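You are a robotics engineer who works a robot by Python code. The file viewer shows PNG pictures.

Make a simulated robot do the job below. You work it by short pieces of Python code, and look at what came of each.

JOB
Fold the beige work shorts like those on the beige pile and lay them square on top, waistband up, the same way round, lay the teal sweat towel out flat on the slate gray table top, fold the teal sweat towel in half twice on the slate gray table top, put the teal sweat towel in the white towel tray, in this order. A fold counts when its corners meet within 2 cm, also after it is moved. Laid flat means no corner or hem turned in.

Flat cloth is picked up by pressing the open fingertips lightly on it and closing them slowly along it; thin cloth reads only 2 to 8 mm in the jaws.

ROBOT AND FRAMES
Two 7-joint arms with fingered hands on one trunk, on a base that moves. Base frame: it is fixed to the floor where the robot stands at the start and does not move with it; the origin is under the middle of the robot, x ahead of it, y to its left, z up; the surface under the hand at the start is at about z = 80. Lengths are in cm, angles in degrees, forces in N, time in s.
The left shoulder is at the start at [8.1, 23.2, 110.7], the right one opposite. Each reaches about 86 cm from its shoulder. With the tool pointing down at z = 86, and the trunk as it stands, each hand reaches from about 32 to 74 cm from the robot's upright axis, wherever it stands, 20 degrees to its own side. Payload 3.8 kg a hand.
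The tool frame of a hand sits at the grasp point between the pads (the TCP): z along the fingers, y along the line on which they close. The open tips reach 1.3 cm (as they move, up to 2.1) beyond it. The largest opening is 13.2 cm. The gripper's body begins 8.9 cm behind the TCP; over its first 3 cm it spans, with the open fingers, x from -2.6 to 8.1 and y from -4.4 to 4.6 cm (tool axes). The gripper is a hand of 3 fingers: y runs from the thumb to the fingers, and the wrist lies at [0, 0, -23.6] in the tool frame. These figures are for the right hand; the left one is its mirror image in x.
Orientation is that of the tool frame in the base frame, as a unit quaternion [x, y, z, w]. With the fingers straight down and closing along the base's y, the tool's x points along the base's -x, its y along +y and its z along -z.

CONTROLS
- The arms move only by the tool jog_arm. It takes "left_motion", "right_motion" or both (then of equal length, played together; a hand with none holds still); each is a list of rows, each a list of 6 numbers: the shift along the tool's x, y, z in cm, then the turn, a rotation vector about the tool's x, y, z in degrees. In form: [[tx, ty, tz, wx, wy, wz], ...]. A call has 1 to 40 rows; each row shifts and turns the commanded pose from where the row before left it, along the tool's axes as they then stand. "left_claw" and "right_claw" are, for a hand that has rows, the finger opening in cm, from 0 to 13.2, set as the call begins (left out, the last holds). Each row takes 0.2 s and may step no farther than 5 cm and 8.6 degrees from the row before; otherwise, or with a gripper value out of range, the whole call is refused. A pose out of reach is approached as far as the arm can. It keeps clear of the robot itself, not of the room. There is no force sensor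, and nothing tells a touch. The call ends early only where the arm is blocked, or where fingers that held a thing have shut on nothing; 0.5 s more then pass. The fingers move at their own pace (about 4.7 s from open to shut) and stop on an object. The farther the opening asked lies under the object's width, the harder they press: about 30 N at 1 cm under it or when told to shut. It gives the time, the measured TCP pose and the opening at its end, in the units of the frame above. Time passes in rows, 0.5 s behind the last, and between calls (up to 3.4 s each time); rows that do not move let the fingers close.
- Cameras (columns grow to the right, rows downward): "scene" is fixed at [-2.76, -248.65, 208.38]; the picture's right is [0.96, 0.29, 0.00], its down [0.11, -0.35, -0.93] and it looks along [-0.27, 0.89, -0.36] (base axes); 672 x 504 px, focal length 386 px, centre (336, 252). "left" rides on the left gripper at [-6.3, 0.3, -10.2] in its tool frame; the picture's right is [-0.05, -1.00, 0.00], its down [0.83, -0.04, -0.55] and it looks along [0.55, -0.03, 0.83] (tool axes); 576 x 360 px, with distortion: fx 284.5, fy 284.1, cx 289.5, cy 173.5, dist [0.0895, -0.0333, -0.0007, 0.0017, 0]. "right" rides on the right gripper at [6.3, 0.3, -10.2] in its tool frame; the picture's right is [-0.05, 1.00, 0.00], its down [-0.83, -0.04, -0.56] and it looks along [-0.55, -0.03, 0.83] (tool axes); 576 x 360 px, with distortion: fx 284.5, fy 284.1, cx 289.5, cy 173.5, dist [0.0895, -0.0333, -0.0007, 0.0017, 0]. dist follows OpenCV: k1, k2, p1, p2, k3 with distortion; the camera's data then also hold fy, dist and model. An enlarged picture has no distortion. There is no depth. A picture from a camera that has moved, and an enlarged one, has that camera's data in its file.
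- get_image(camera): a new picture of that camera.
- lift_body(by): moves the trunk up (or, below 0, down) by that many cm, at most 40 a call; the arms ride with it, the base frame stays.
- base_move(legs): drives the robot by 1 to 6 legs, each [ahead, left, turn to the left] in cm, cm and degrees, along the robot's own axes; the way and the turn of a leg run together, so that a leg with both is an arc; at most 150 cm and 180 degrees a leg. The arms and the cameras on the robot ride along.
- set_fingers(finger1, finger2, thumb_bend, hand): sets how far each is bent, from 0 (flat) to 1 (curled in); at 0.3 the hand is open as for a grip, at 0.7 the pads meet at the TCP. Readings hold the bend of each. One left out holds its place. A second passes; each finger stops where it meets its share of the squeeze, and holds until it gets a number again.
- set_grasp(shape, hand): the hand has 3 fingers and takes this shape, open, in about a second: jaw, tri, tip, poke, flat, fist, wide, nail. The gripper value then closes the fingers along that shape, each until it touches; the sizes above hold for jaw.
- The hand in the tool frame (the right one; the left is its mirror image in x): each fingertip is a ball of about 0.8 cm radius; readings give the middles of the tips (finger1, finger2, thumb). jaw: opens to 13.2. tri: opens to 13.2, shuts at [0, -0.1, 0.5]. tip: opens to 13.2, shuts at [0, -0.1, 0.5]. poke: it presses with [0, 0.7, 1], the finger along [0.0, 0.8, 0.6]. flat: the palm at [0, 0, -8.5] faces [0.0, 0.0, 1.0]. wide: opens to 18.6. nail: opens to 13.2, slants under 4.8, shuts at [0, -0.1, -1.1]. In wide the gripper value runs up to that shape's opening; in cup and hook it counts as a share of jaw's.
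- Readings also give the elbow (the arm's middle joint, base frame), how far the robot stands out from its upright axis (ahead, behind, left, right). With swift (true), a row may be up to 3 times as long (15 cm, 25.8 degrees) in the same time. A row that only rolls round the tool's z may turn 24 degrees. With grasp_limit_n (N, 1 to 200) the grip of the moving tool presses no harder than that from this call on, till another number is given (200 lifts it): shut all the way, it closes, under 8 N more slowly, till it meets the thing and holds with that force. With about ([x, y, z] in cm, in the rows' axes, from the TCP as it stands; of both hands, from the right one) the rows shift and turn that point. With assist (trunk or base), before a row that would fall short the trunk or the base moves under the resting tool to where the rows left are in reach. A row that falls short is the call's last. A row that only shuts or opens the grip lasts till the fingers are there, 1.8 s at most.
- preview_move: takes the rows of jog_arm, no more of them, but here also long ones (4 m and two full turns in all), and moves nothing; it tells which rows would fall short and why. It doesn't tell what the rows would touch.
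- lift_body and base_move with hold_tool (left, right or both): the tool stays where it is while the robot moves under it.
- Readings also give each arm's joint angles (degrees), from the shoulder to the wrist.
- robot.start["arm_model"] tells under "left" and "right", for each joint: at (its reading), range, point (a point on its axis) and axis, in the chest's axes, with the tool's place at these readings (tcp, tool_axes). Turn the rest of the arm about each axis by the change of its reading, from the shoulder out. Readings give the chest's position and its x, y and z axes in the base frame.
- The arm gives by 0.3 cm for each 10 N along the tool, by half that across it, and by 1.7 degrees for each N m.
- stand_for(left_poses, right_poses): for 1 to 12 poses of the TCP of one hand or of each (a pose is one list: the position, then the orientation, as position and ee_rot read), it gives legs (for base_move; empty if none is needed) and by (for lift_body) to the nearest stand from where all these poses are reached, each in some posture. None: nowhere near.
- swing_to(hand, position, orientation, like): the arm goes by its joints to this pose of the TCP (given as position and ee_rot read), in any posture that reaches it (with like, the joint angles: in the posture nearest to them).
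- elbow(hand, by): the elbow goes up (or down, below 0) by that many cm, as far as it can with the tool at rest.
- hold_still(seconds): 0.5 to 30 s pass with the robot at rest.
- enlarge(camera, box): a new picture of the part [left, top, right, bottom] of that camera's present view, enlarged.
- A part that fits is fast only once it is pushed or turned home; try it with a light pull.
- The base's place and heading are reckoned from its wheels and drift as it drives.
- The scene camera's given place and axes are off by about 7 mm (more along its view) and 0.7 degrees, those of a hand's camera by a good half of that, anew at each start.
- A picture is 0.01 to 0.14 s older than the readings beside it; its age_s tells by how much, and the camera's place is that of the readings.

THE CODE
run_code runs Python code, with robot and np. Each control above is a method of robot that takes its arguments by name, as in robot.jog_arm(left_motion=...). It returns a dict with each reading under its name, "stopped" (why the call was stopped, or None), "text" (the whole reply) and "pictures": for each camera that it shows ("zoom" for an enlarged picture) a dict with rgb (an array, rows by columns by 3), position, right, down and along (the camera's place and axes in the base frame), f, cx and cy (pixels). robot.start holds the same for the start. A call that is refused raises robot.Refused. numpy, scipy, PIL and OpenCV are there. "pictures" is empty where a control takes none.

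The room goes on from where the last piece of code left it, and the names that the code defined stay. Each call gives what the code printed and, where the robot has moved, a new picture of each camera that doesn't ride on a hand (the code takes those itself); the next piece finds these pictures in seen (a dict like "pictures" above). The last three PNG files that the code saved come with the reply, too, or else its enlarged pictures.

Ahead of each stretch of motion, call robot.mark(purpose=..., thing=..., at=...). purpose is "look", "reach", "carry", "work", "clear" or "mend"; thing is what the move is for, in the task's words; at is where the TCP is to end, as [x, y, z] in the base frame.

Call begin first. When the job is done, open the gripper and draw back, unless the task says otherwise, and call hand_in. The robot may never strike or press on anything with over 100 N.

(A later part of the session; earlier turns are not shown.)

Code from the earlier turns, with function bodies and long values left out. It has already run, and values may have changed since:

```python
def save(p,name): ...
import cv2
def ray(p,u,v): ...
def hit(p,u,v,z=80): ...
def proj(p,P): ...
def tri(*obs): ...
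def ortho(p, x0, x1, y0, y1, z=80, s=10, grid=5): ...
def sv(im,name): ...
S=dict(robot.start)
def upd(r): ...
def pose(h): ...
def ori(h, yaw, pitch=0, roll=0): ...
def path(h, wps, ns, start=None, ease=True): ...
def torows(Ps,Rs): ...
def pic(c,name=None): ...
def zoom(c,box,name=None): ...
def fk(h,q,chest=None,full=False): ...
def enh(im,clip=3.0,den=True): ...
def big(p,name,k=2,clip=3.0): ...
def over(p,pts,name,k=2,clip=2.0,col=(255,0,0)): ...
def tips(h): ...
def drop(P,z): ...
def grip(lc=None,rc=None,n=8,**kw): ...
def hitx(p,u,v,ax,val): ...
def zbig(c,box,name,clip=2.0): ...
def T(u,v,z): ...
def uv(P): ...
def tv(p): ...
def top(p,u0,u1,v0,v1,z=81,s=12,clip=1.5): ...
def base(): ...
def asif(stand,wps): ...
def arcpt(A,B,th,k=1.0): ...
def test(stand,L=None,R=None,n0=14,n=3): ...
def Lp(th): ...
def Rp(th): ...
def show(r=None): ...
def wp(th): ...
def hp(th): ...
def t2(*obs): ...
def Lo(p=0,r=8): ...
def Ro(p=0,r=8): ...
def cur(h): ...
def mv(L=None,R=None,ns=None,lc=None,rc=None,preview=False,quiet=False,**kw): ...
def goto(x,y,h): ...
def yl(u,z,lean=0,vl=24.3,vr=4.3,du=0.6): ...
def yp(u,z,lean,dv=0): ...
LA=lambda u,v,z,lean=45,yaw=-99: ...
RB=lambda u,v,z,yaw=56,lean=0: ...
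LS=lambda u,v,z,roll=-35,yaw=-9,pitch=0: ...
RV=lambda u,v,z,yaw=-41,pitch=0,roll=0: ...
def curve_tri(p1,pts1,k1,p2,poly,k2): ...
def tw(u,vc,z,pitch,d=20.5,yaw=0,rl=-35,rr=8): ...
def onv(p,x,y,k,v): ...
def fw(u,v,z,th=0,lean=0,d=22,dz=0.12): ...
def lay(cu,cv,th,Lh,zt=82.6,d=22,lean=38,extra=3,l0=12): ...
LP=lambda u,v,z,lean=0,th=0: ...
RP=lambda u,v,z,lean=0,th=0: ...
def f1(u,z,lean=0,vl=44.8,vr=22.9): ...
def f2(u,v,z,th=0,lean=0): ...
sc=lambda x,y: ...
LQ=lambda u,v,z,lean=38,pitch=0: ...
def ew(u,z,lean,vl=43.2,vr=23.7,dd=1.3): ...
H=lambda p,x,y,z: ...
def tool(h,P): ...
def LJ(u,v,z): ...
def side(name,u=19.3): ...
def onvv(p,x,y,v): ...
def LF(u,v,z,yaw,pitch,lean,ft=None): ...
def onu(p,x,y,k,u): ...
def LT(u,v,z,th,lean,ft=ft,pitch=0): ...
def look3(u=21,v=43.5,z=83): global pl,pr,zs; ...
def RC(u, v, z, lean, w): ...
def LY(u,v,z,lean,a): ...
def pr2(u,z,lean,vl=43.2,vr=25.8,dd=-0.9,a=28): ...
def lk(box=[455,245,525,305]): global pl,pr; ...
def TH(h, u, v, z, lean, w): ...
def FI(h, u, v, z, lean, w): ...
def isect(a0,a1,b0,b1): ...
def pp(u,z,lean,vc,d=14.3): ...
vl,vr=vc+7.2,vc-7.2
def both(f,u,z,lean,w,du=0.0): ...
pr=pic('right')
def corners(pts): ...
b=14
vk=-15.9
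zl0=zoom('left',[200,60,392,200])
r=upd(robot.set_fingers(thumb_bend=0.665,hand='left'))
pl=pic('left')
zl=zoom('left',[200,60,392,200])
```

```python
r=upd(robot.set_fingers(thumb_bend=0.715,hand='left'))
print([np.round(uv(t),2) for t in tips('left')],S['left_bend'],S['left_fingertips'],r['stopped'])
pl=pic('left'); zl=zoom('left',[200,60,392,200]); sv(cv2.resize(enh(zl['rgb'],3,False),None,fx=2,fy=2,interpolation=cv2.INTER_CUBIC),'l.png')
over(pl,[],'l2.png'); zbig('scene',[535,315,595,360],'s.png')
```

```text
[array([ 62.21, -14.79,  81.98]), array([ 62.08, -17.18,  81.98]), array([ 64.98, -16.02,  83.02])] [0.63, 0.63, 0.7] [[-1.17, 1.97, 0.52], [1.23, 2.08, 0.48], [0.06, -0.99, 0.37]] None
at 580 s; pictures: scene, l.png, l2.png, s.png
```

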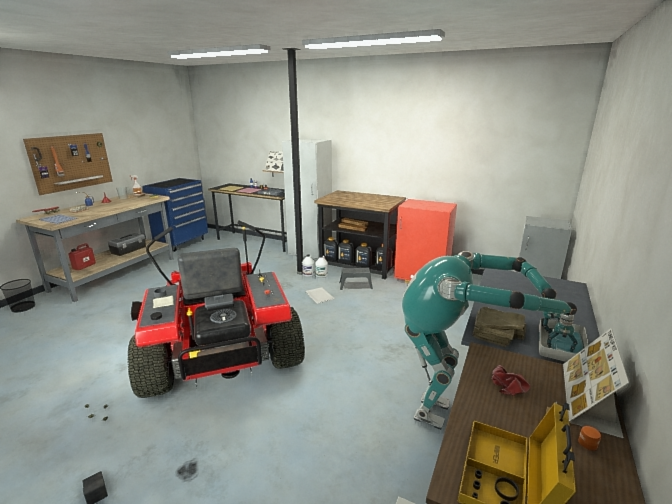

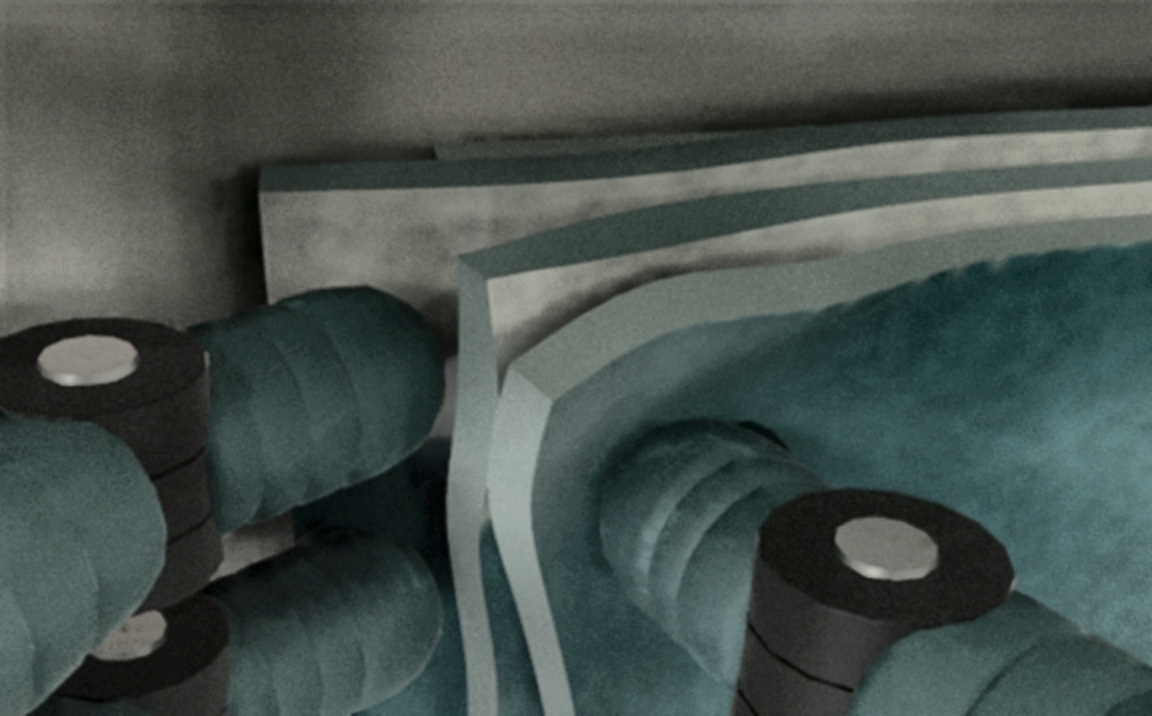

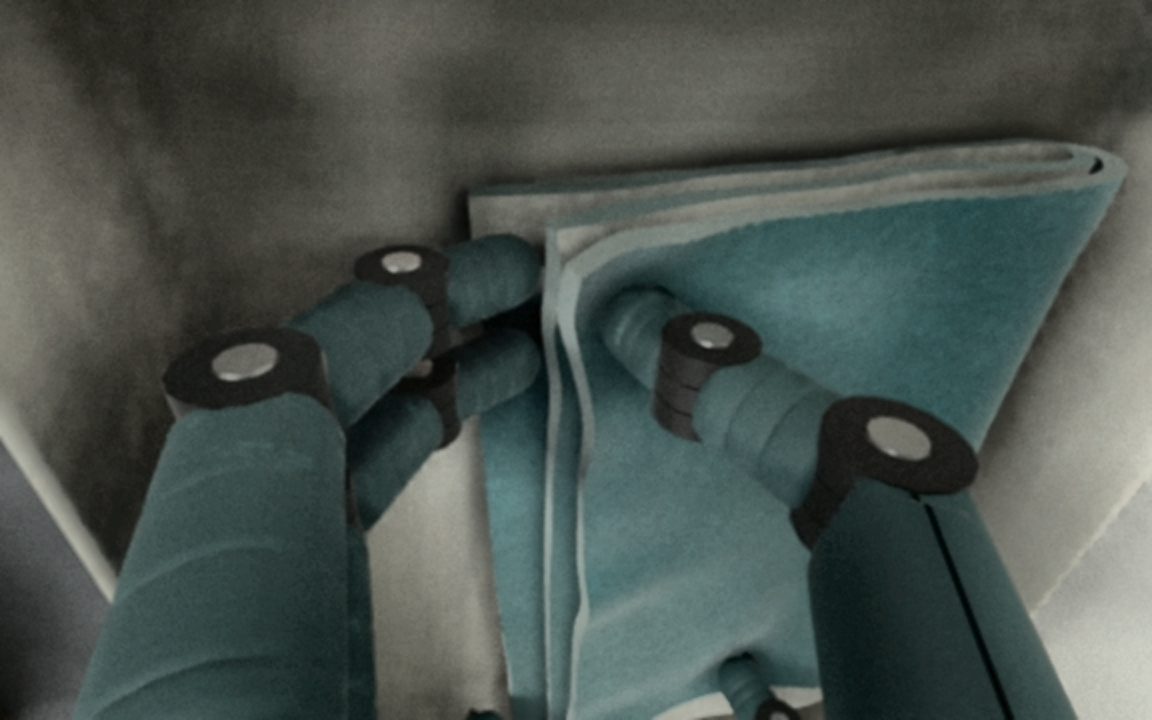

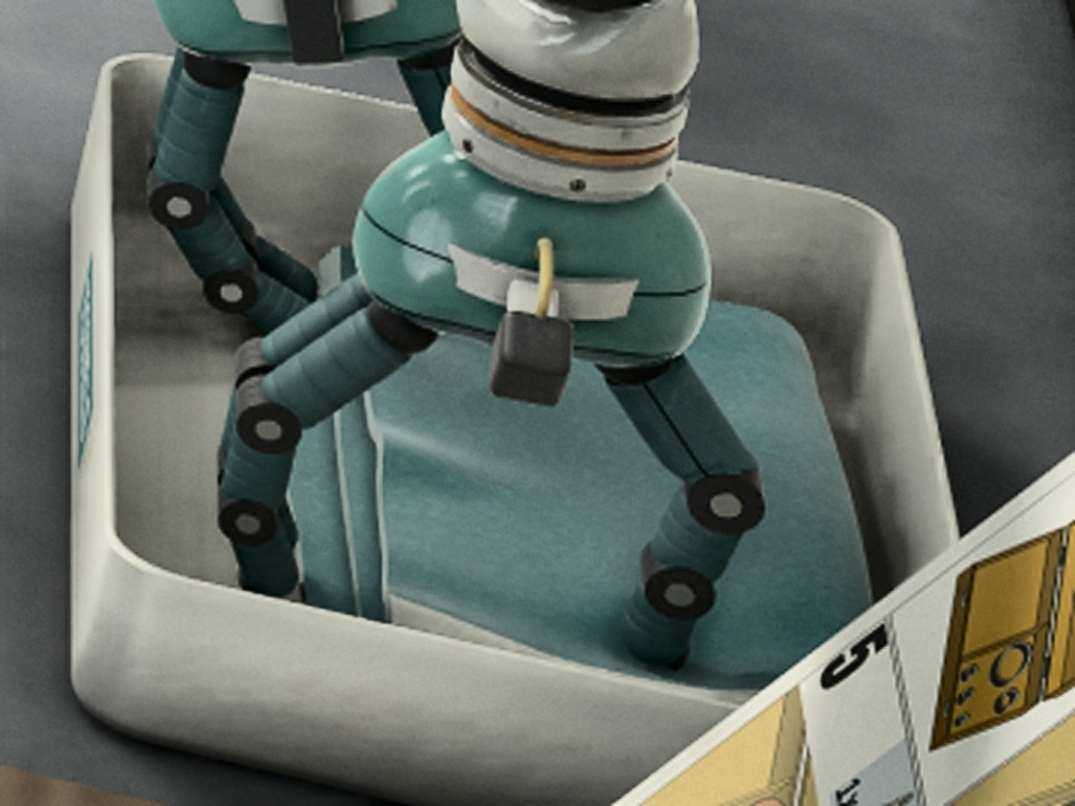

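```python
p0,R0=cur('left')
mv(L=[(p0+np.array([0,0,2.2]),None)],ns=[4])
print([np.round(uv(t),2) for t in tips('left')],S['left_bend'],S['left_fingertips'])
pl=pic('left'); zl=zoom('left',[200,50,392,170]); sv(cv2.resize(enh(zl['rgb'],3,False),None,fx=2,fy=2,interpolation=cv2.INTER_CUBIC),'l.png')
over(pl,[],'l2.png'); zbig('scene',[535,315,595,360],'s.png')
```

```text
left uvz [ 63.87 -15.94  85.02] y [-0.95  0.   -0.3 ] z [ 0.3  -0.   -0.95] w 1.66 j [116.2, 38.1, -88.1, 74.2, -97.0, 71.1, 63.8]
right uvz [ 65.91 -32.62  83.27] y [-1.    0.   -0.02] z [ 0.02 -0.   -1.  ] w 8.51 j [118.0, 36.8, -100.6, 48.9, 111.3, -75.6, -145.9]
t 581.6 stopped None base [-4.13, -19.08, -8.8]
[array([ 62.05, -14.79,  83.79]), array([ 62.02, -17.13,  83.8 ]), array([ 64.74, -15.95,  84.9 ])] [0.62, 0.62, 0.7] [[-1.14, 2.11, 0.62], [1.2, 2.13, 0.61], [0.01, -0.79, 0.38]]
at 582 s; pictures: scene, l.png, l2.png, s.png
```

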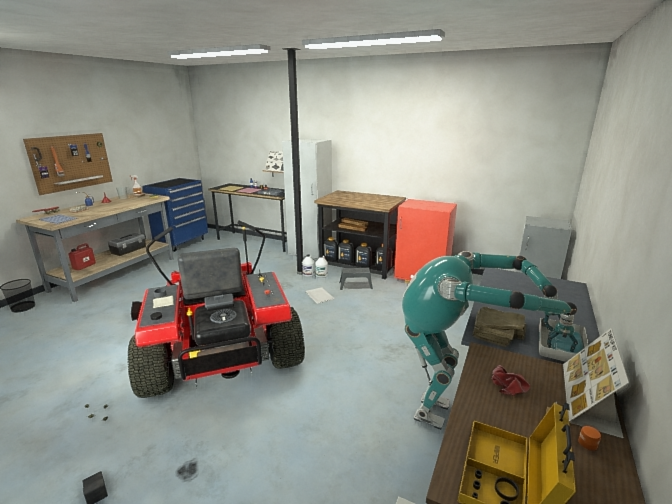

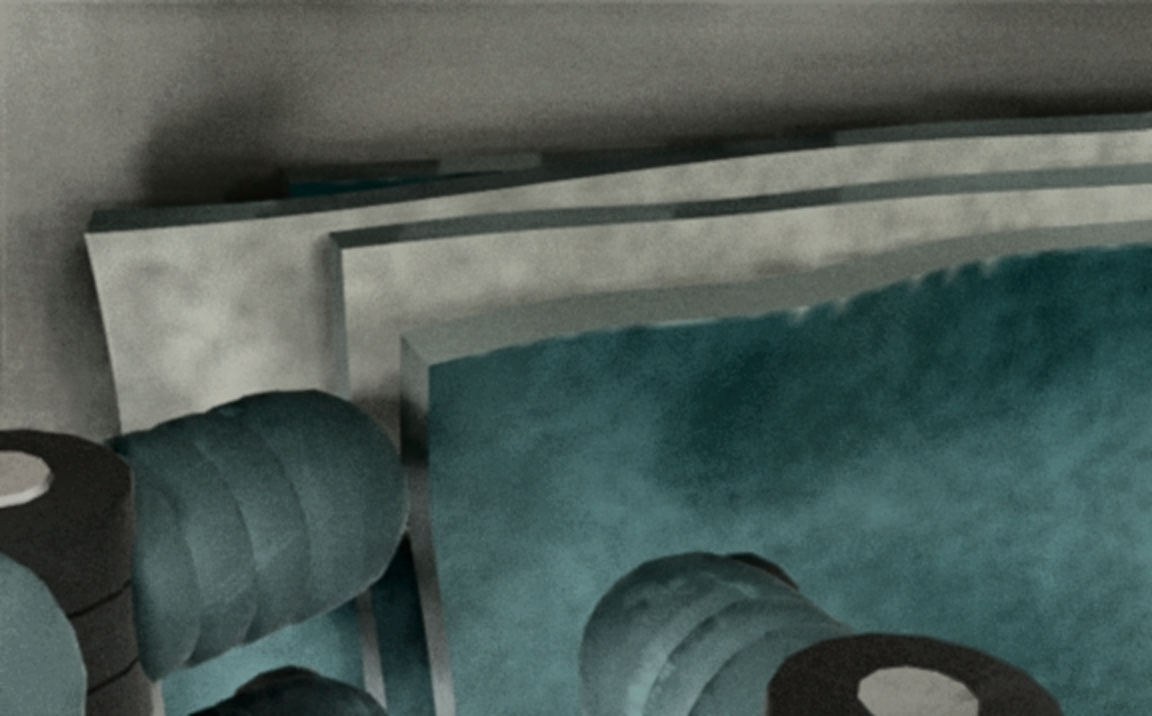

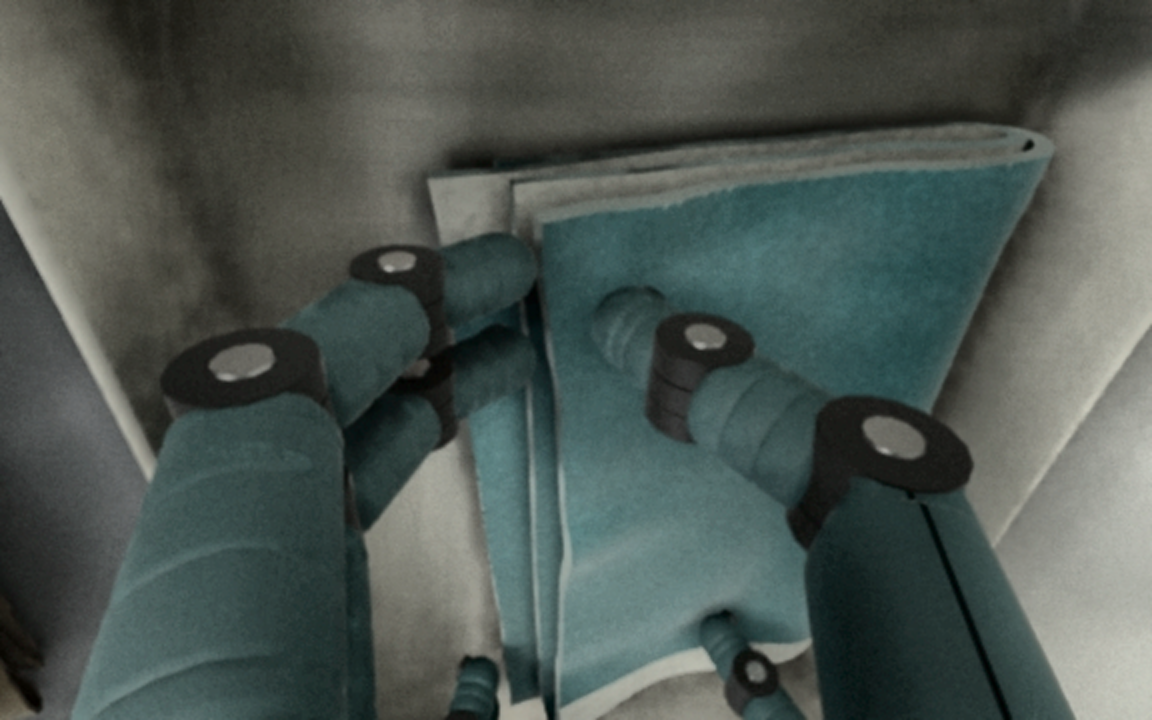

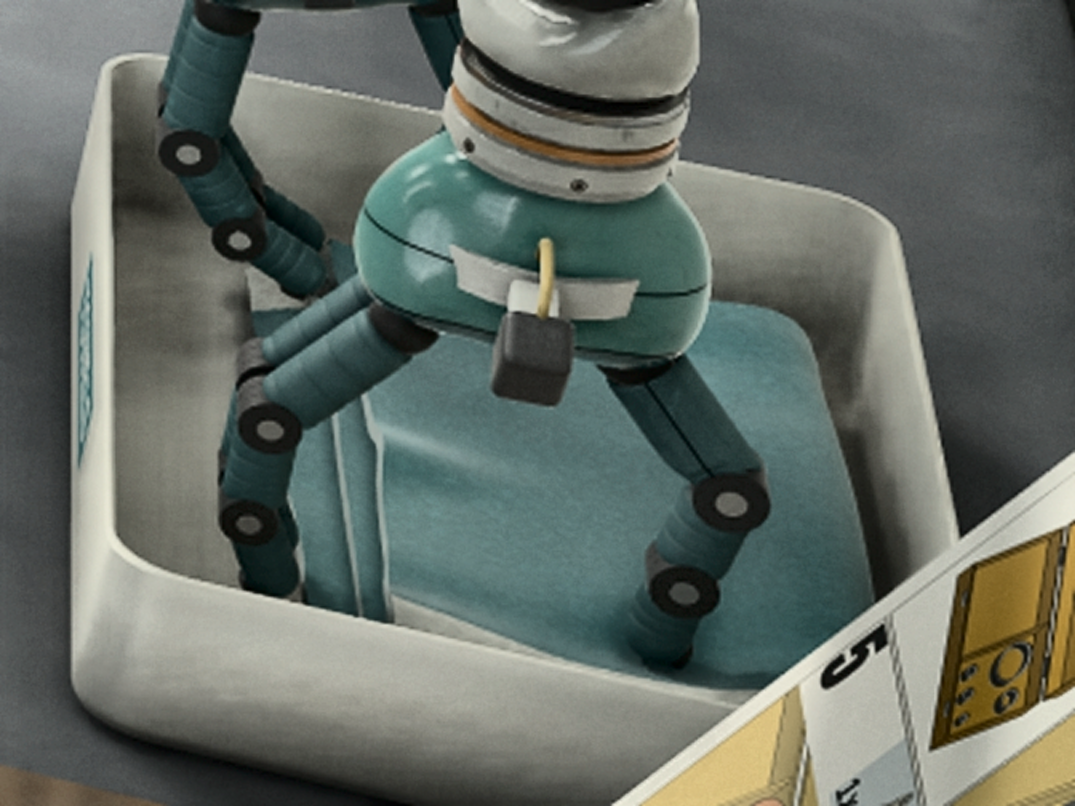

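```python
def zc(z,pts):
    o={}
    for nm,(x,y),zz in zip(('L1','L2','L3','L4'),pts,(81.0,81.9,82.4,83.1)): o[nm]=H(z,x,y,zz); print(nm,o[nm],H(z,x,y,zz+0.4))
    return o
o=zc(zl,[(284,185),(86,235),(342,250),(430,367)])
```

```text
L1 [ 62.93 -13.66  81.  ] [ 62.85 -13.54  81.4 ]
L2 [ 61.32 -13.69  81.9 ] [ 61.29 -13.56  82.3 ]
L3 [ 63.08 -13.73  82.4 ] [ 63.  -13.6  82.8]
L4 [ 63.57 -14.39  83.1 ] [ 63.46 -14.22  83.5 ]
at 582 s; pictures: none, as the robot has not moved
```

```python
vk=-16.1
def THk(u,v,z,lean,ty=-0.79,tz=0.38):
    Rr=ori('left',-99,0,lean); return (T(u,v,z)-Rr.apply([0,ty,tz]),Rr)
robot.mark(purpose='mend',thing='teal sweat towel',at=list(THk(64.7,vk,82.8,12)[0]))
mv(L=[THk(64.6,vk,84.2,12),THk(64.7,vk,82.8,12)],ns=[2,3])
print([np.round(uv(t),2) for t in tips('left')],S['left_bend'],S['left_fingertips'])
def lz(box=[200,60,392,200]):
    global pl,zl,pr
    pl=pic('left'); zl=zoom('left',box); sv(cv2.resize(enh(zl['rgb'],3,False),None,fx=2,fy=2,interpolation=cv2.INTER_CUBIC),'l.png')
    pr=pic('right'); zr=zoom('right',[290,300,386,360]); sv(cv2.resize(enh(zr['rgb'],3,False),None,fx=2,fy=2,interpolation=cv2.INTER_CUBIC),'r.png')
    zbig('scene',[540,320,570,342],'s.png',3)
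lz()
```

```text
left uvz [ 63.82 -16.1   83.12] y [-0.98  0.   -0.21] z [ 0.21  0.   -0.98] w 1.6 j [114.4, 34.5, -87.3, 66.2, -92.5, 73.2, 57.6]
right uvz [ 65.9  -32.61  83.28] y [-1.    0.   -0.02] z [ 0.02  0.   -1.  ] w 8.48 j [118.0, 36.8, -100.6, 48.9, 111.3, -75.6, -145.9]
t 583.0 stopped None base [-4.13, -19.08, -8.8]
[array([ 61.9 , -14.95,  82.07]), array([ 61.9 , -17.31,  82.2 ]), array([ 64.54, -16.11,  83.03])] [0.62, 0.62, 0.71] [[-1.14, 2.11, 0.62], [1.22, 2.07, 0.49], [0.01, -0.68, 0.24]]
at 583 s; pictures: scene, l.png, r.png, s.png
```

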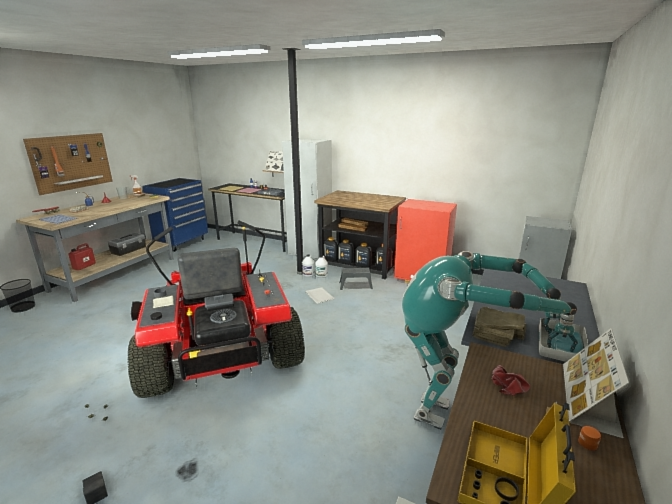

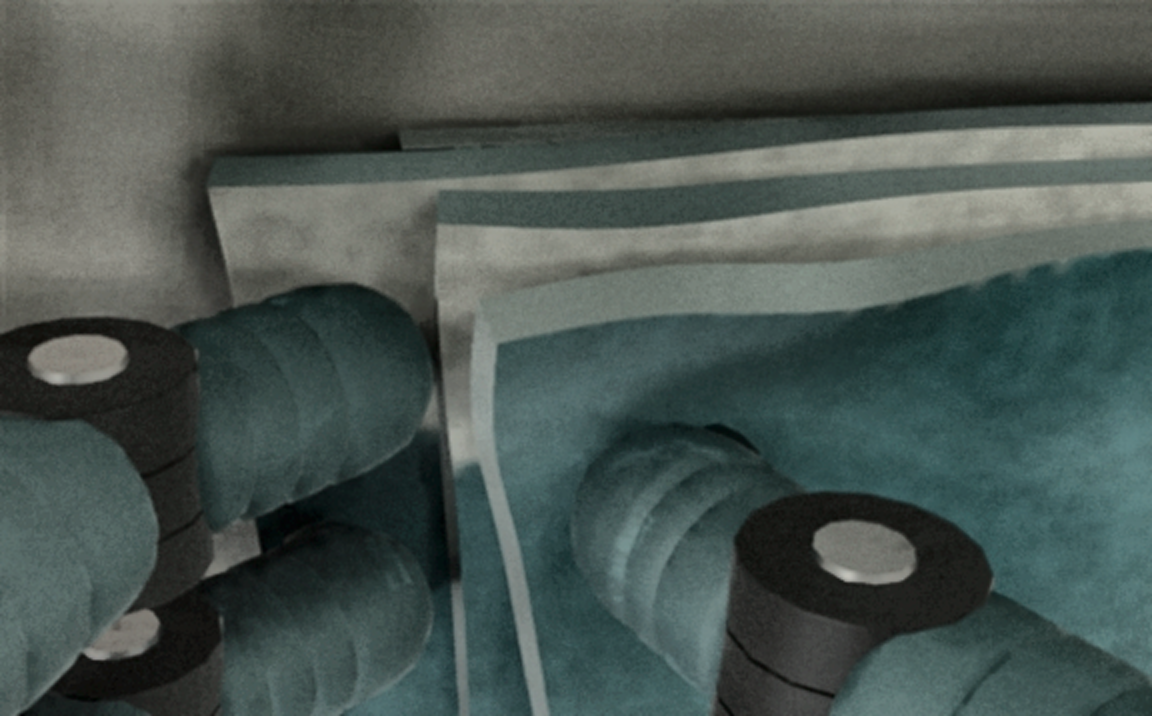

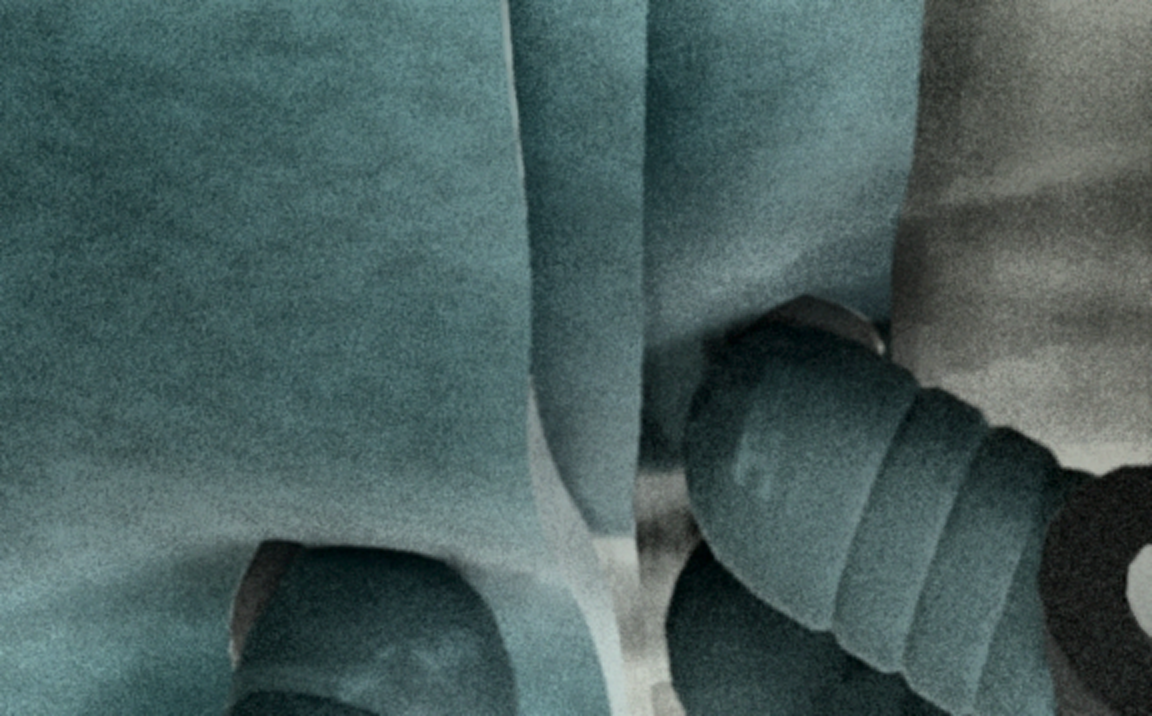

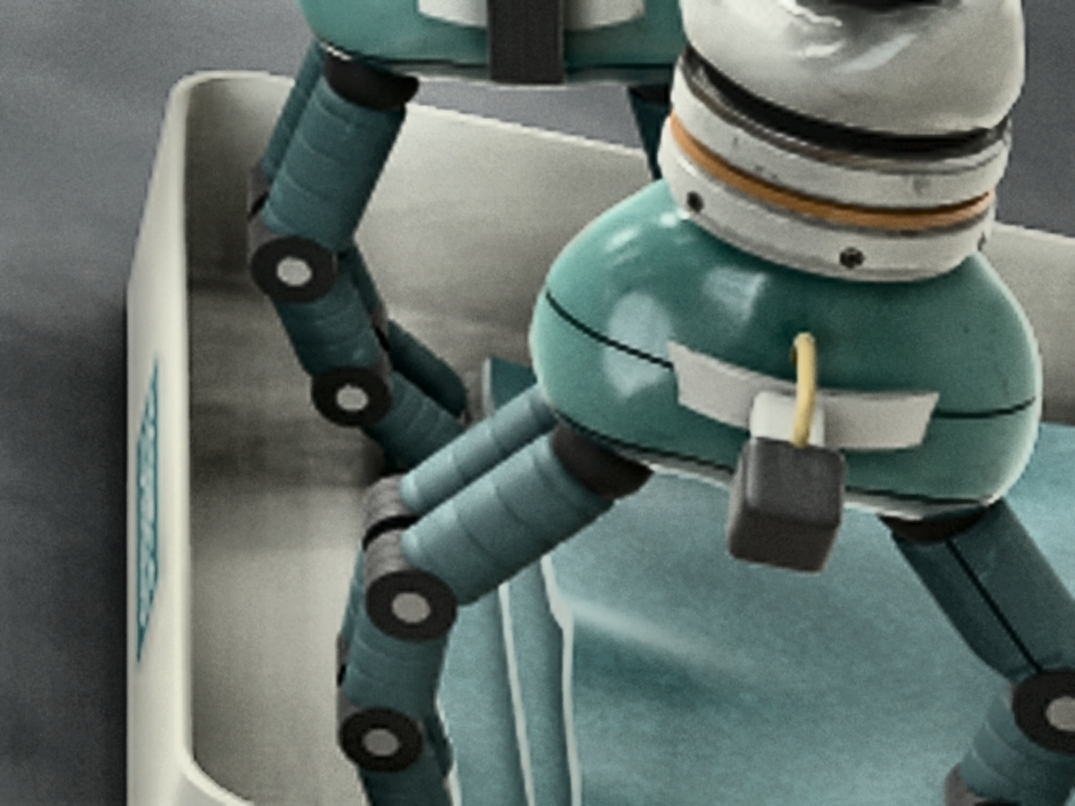

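```python
robot.mark(purpose='mend',thing='teal sweat towel',at=list(TH('left',65.55,vk,82.85,12.5,2.4)[0]))
mv(L=[THk(64.6,vk,84.3,12)],ns=[2],quiet=True)
mv(L=[TH('left',65.55,vk,84.2,12.5,2.4),TH('left',65.55,vk,82.85,12.5,2.4)],ns=[3,3],lc=2.4)
print([np.round(uv(t),2) for t in tips('left')],S['left_bend'],S['left_fingertips'])
lz()
```

```text
left uvz [ 63.34 -16.07  82.95] y [-0.97  0.   -0.22] z [ 0.22 -0.   -0.97] w 2.3 j [114.2, 35.6, -87.4, 68.9, -93.6, 72.5, 59.6]
right uvz [ 65.89 -32.61  83.27] y [-1.    0.   -0.02] z [ 0.02  0.   -1.  ] w 8.51 j [118.0, 36.8, -100.6, 48.9, 111.3, -75.6, -145.9]
t 585.3 stopped None base [-4.13, -19.08, -8.8]
[array([ 61.41, -14.92,  82.02]), array([ 61.5 , -17.25,  82.02]), array([ 65.43, -16.09,  83.07])] [0.63, 0.63, 0.63] [[-1.15, 2.09, 0.47], [1.18, 2.0, 0.5], [0.02, -2.06, 0.35]]
at 585 s; pictures: scene, l.png, r.png, s.png
```

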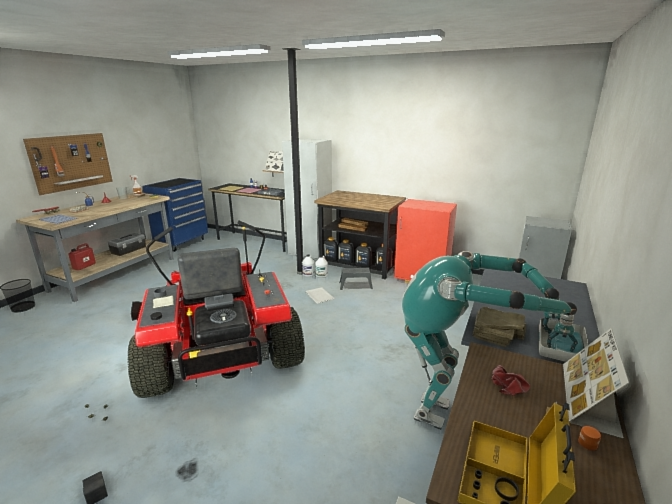

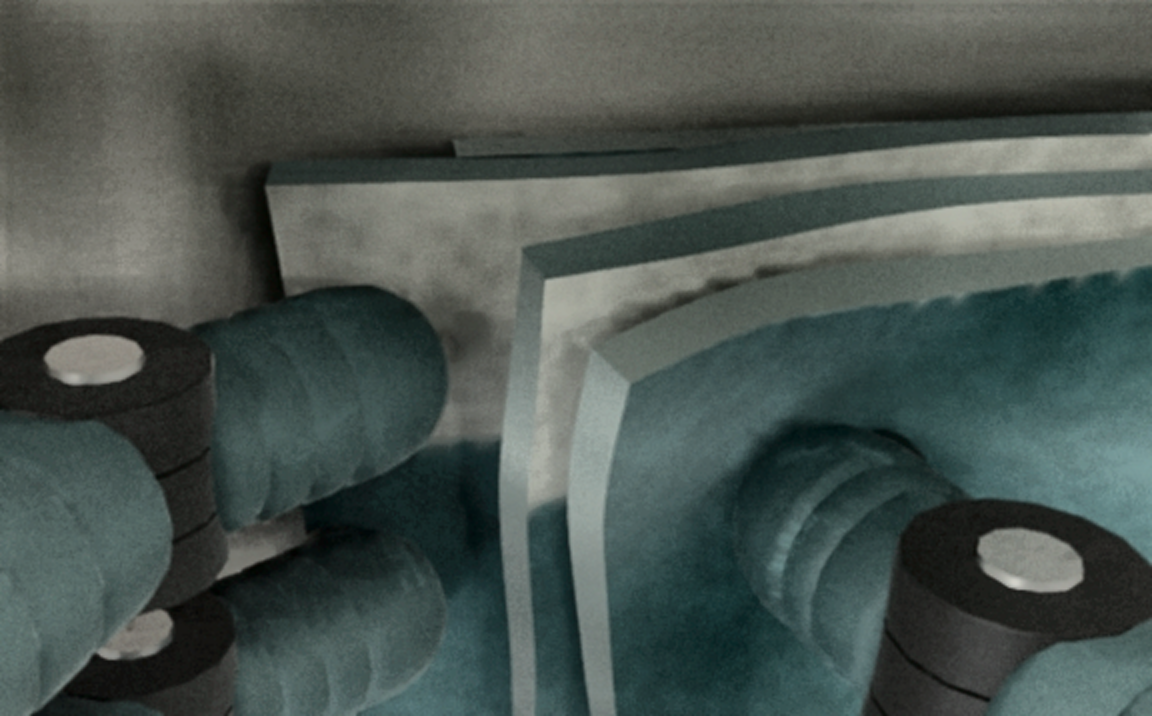

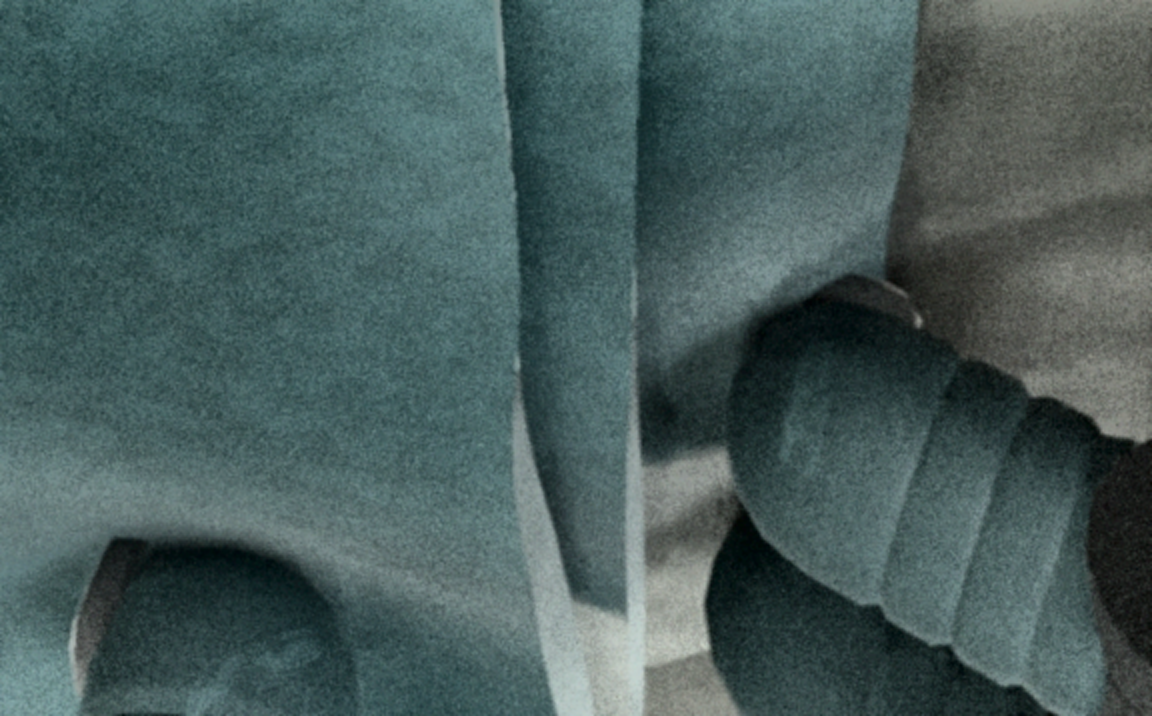

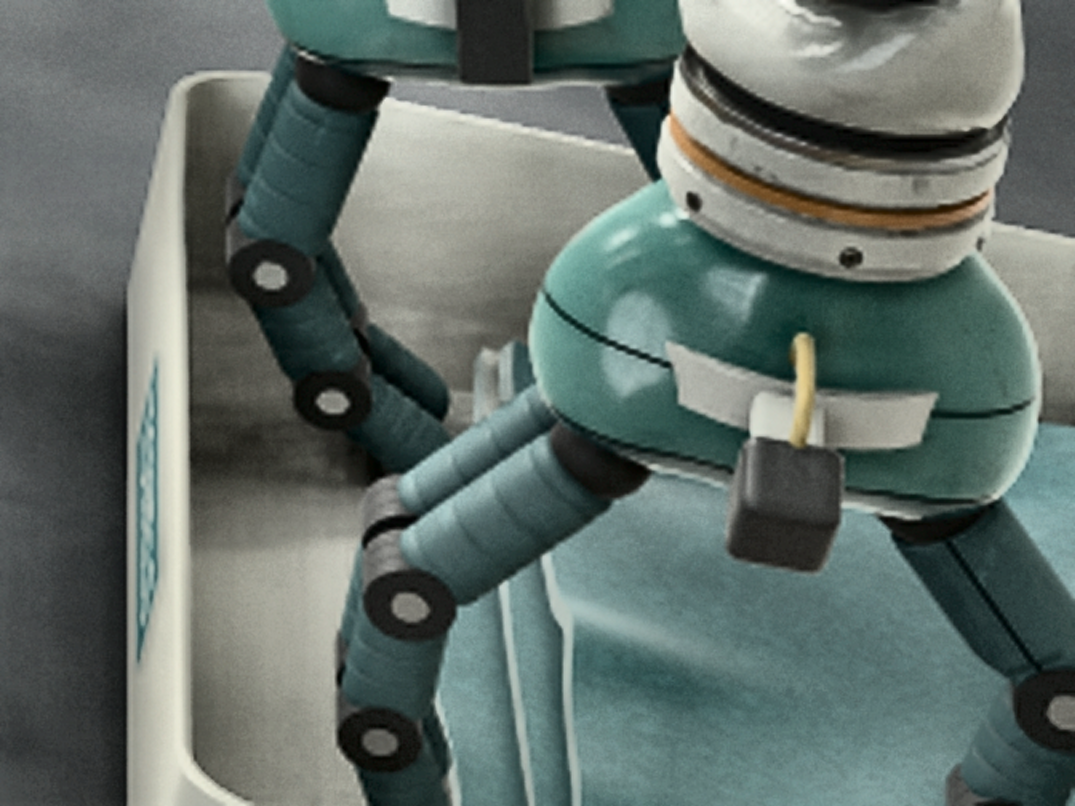

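```python
r=upd(robot.set_fingers(finger1=0.70,finger2=0.70,hand='left'))
print([np.round(uv(t),2) for t in tips('left')],S['left_bend'],S['left_fingertips'],r['stopped'])
lz()
```

```text
[array([ 62.47, -14.84,  82.04]), array([ 62.35, -17.29,  82.02]), array([ 65.59, -16.13,  82.95])] [0.68, 0.68, 0.61] [[-1.22, 1.05, 0.61], [1.23, 1.16, 0.61], [0.07, -2.2, 0.42]] None
at 586 s; pictures: scene, l.png, r.png, s.png
```

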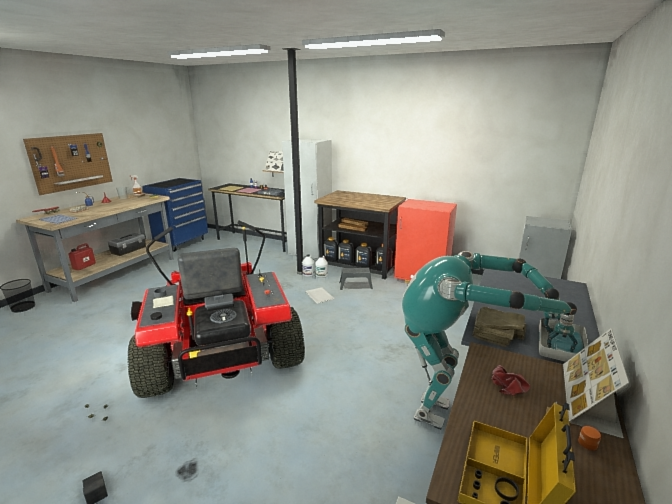

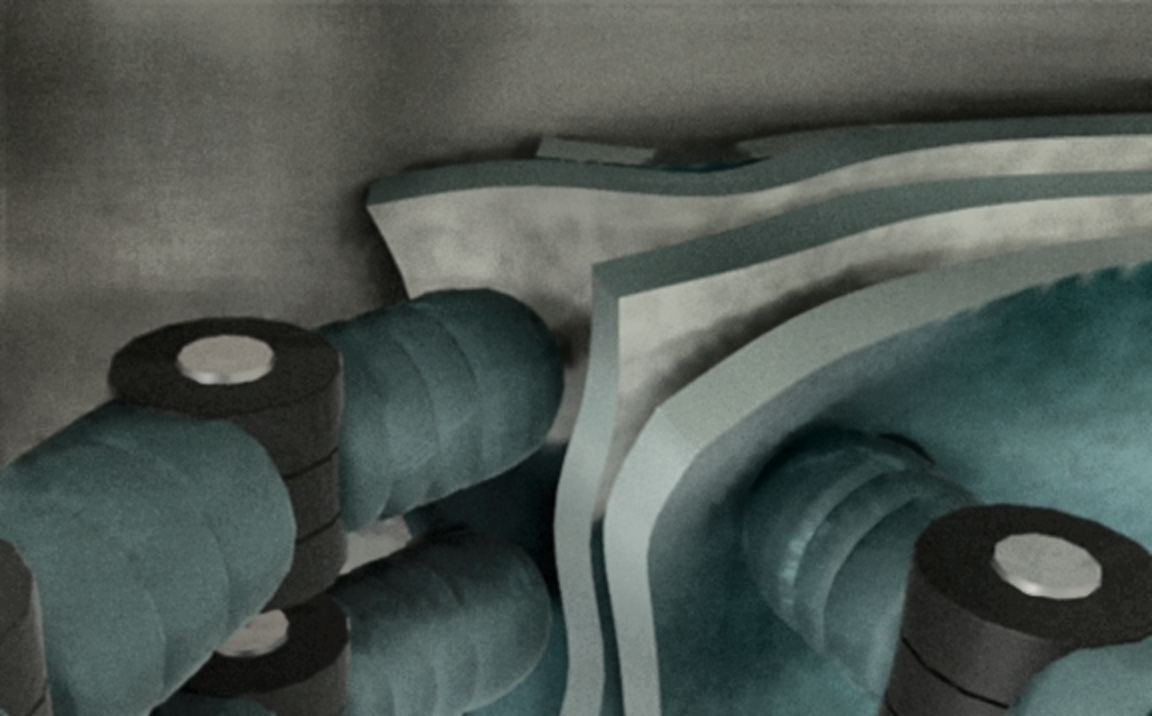

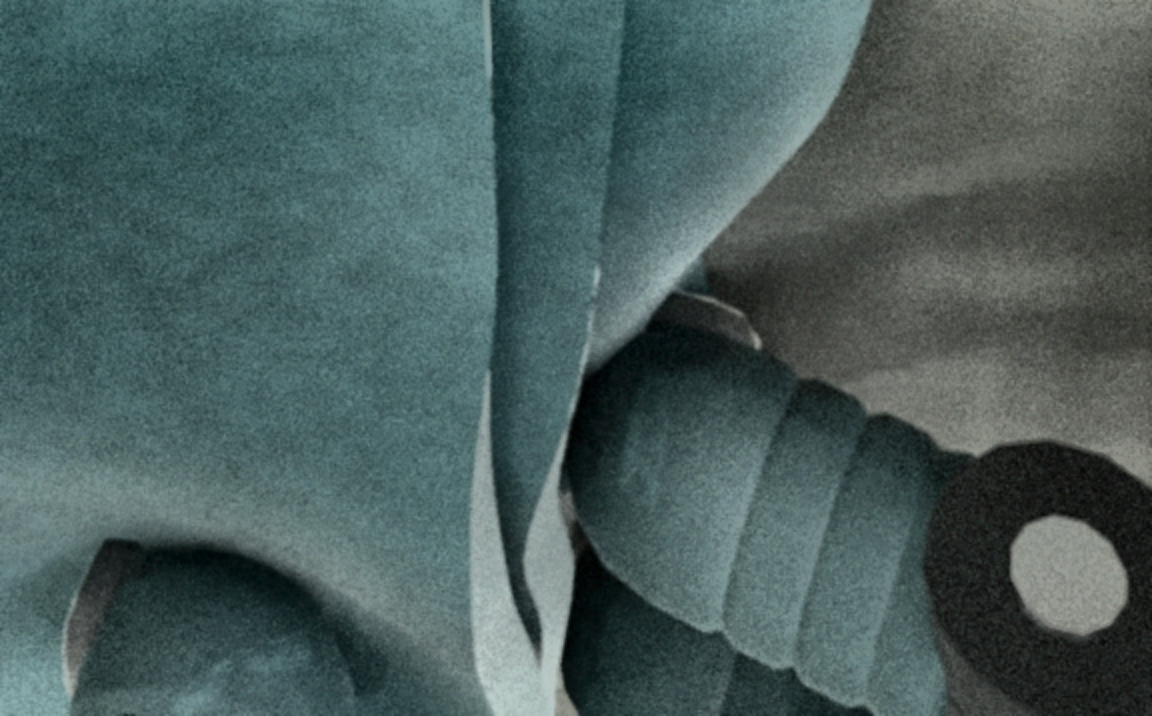

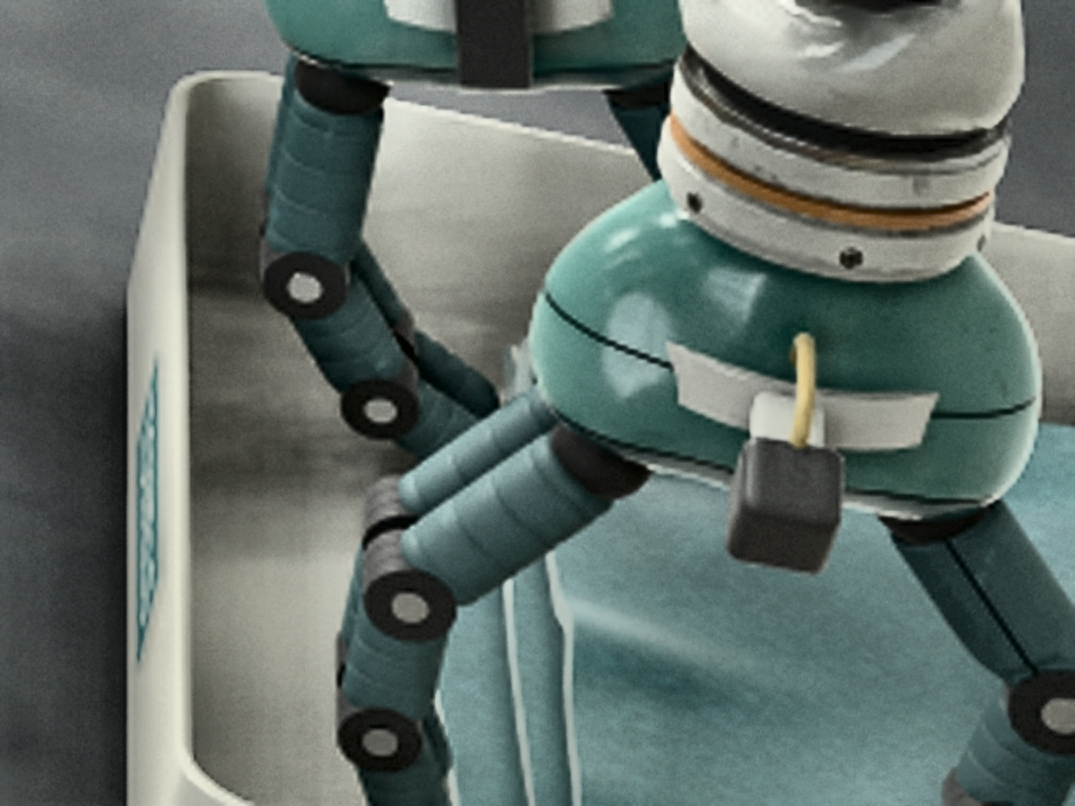

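```python
r=upd(robot.set_fingers(finger1=0.735,finger2=0.735,hand='left'))
print([np.round(uv(t),2) for t in tips('left')],S['left_bend'],S['left_fingertips'],r['stopped'])
pl=pic('left'); z0=zoom('left',[200,60,392,200]); sv(cv2.resize(enh(z0['rgb'],3,False),None,fx=2,fy=2,interpolation=cv2.INTER_CUBIC),'l0.png')
zbig('scene',[540,320,570,342],'s.png',3)
pr=pic('right'); zr=zoom('right',[290,300,386,360]); sv(cv2.resize(enh(zr['rgb'],3,False),None,fx=2,fy=2,interpolation=cv2.INTER_CUBIC),'r.png')
```

```text
[array([ 63.02, -14.9 ,  82.56]), array([ 63.06, -17.26,  82.52]), array([ 65.7 , -16.1 ,  82.95])] [0.73, 0.72, 0.61] [[-1.17, 0.37, 0.18], [1.19, 0.33, 0.24], [0.03, -2.34, 0.4]] None
at 587 s; pictures: scene, l0.png, s.png, r.png
```

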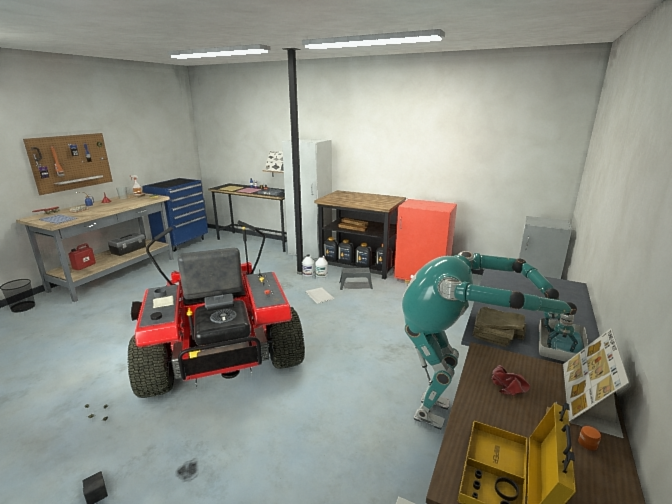

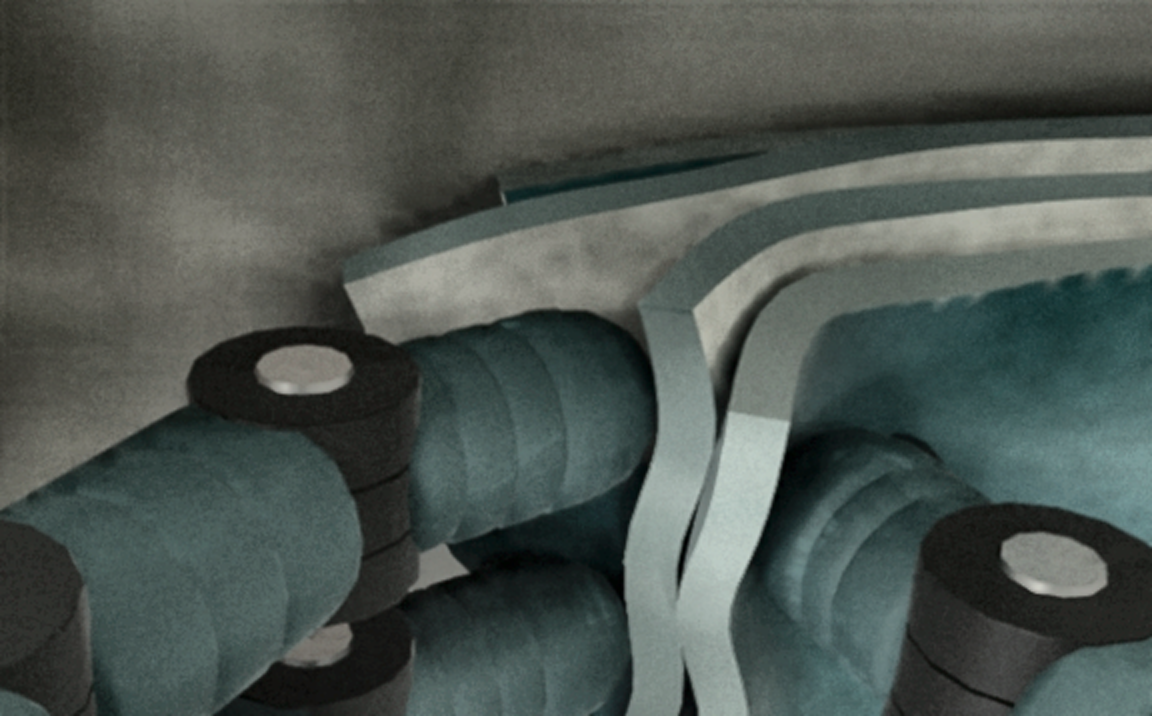

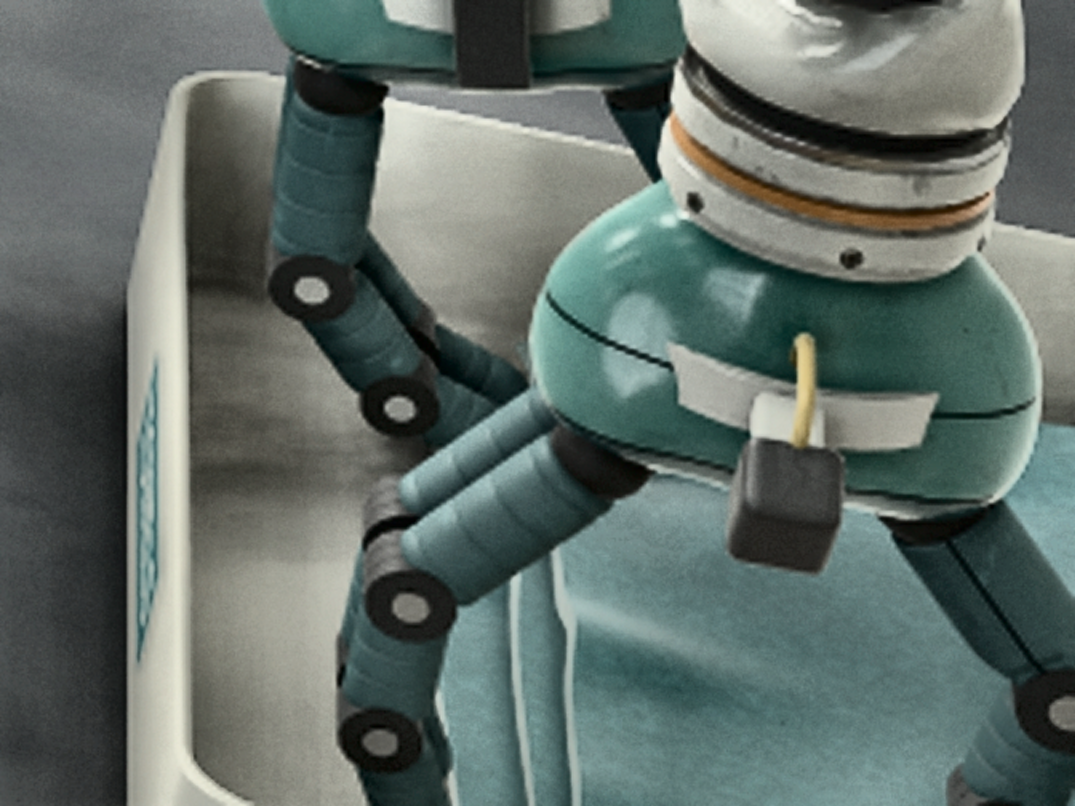

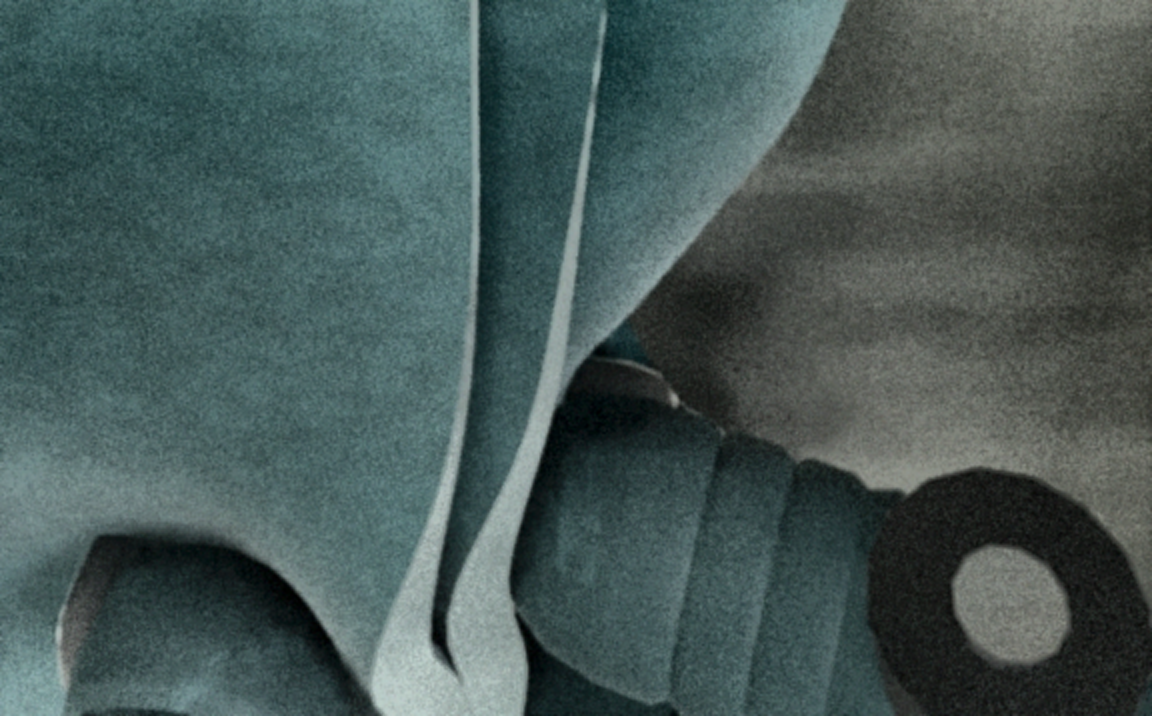

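```python
show()
print(S['left_bend'], S['left_fingertips'])
import inspect
lz()
```

```text
left uvz [ 63.33 -16.07  82.82] y [-0.97  0.   -0.22] z [ 0.22 -0.   -0.97] w 1.34 j [114.1, 35.6, -87.4, 69.0, -93.7, 72.4, 59.7]
right uvz [ 65.9  -32.62  83.27] y [-1.    0.   -0.02] z [ 0.02  0.   -1.  ] w 8.51 j [118.0, 36.8, -100.6, 48.9, 111.3, -75.6, -145.9]
t 587.2 stopped None base [-4.13, -19.08, -8.8]
[0.73, 0.72, 0.61] [[-1.17, 0.37, 0.18], [1.19, 0.33, 0.24], [0.03, -2.34, 0.4]]
at 587 s; pictures: l.png, r.png, s.png
```

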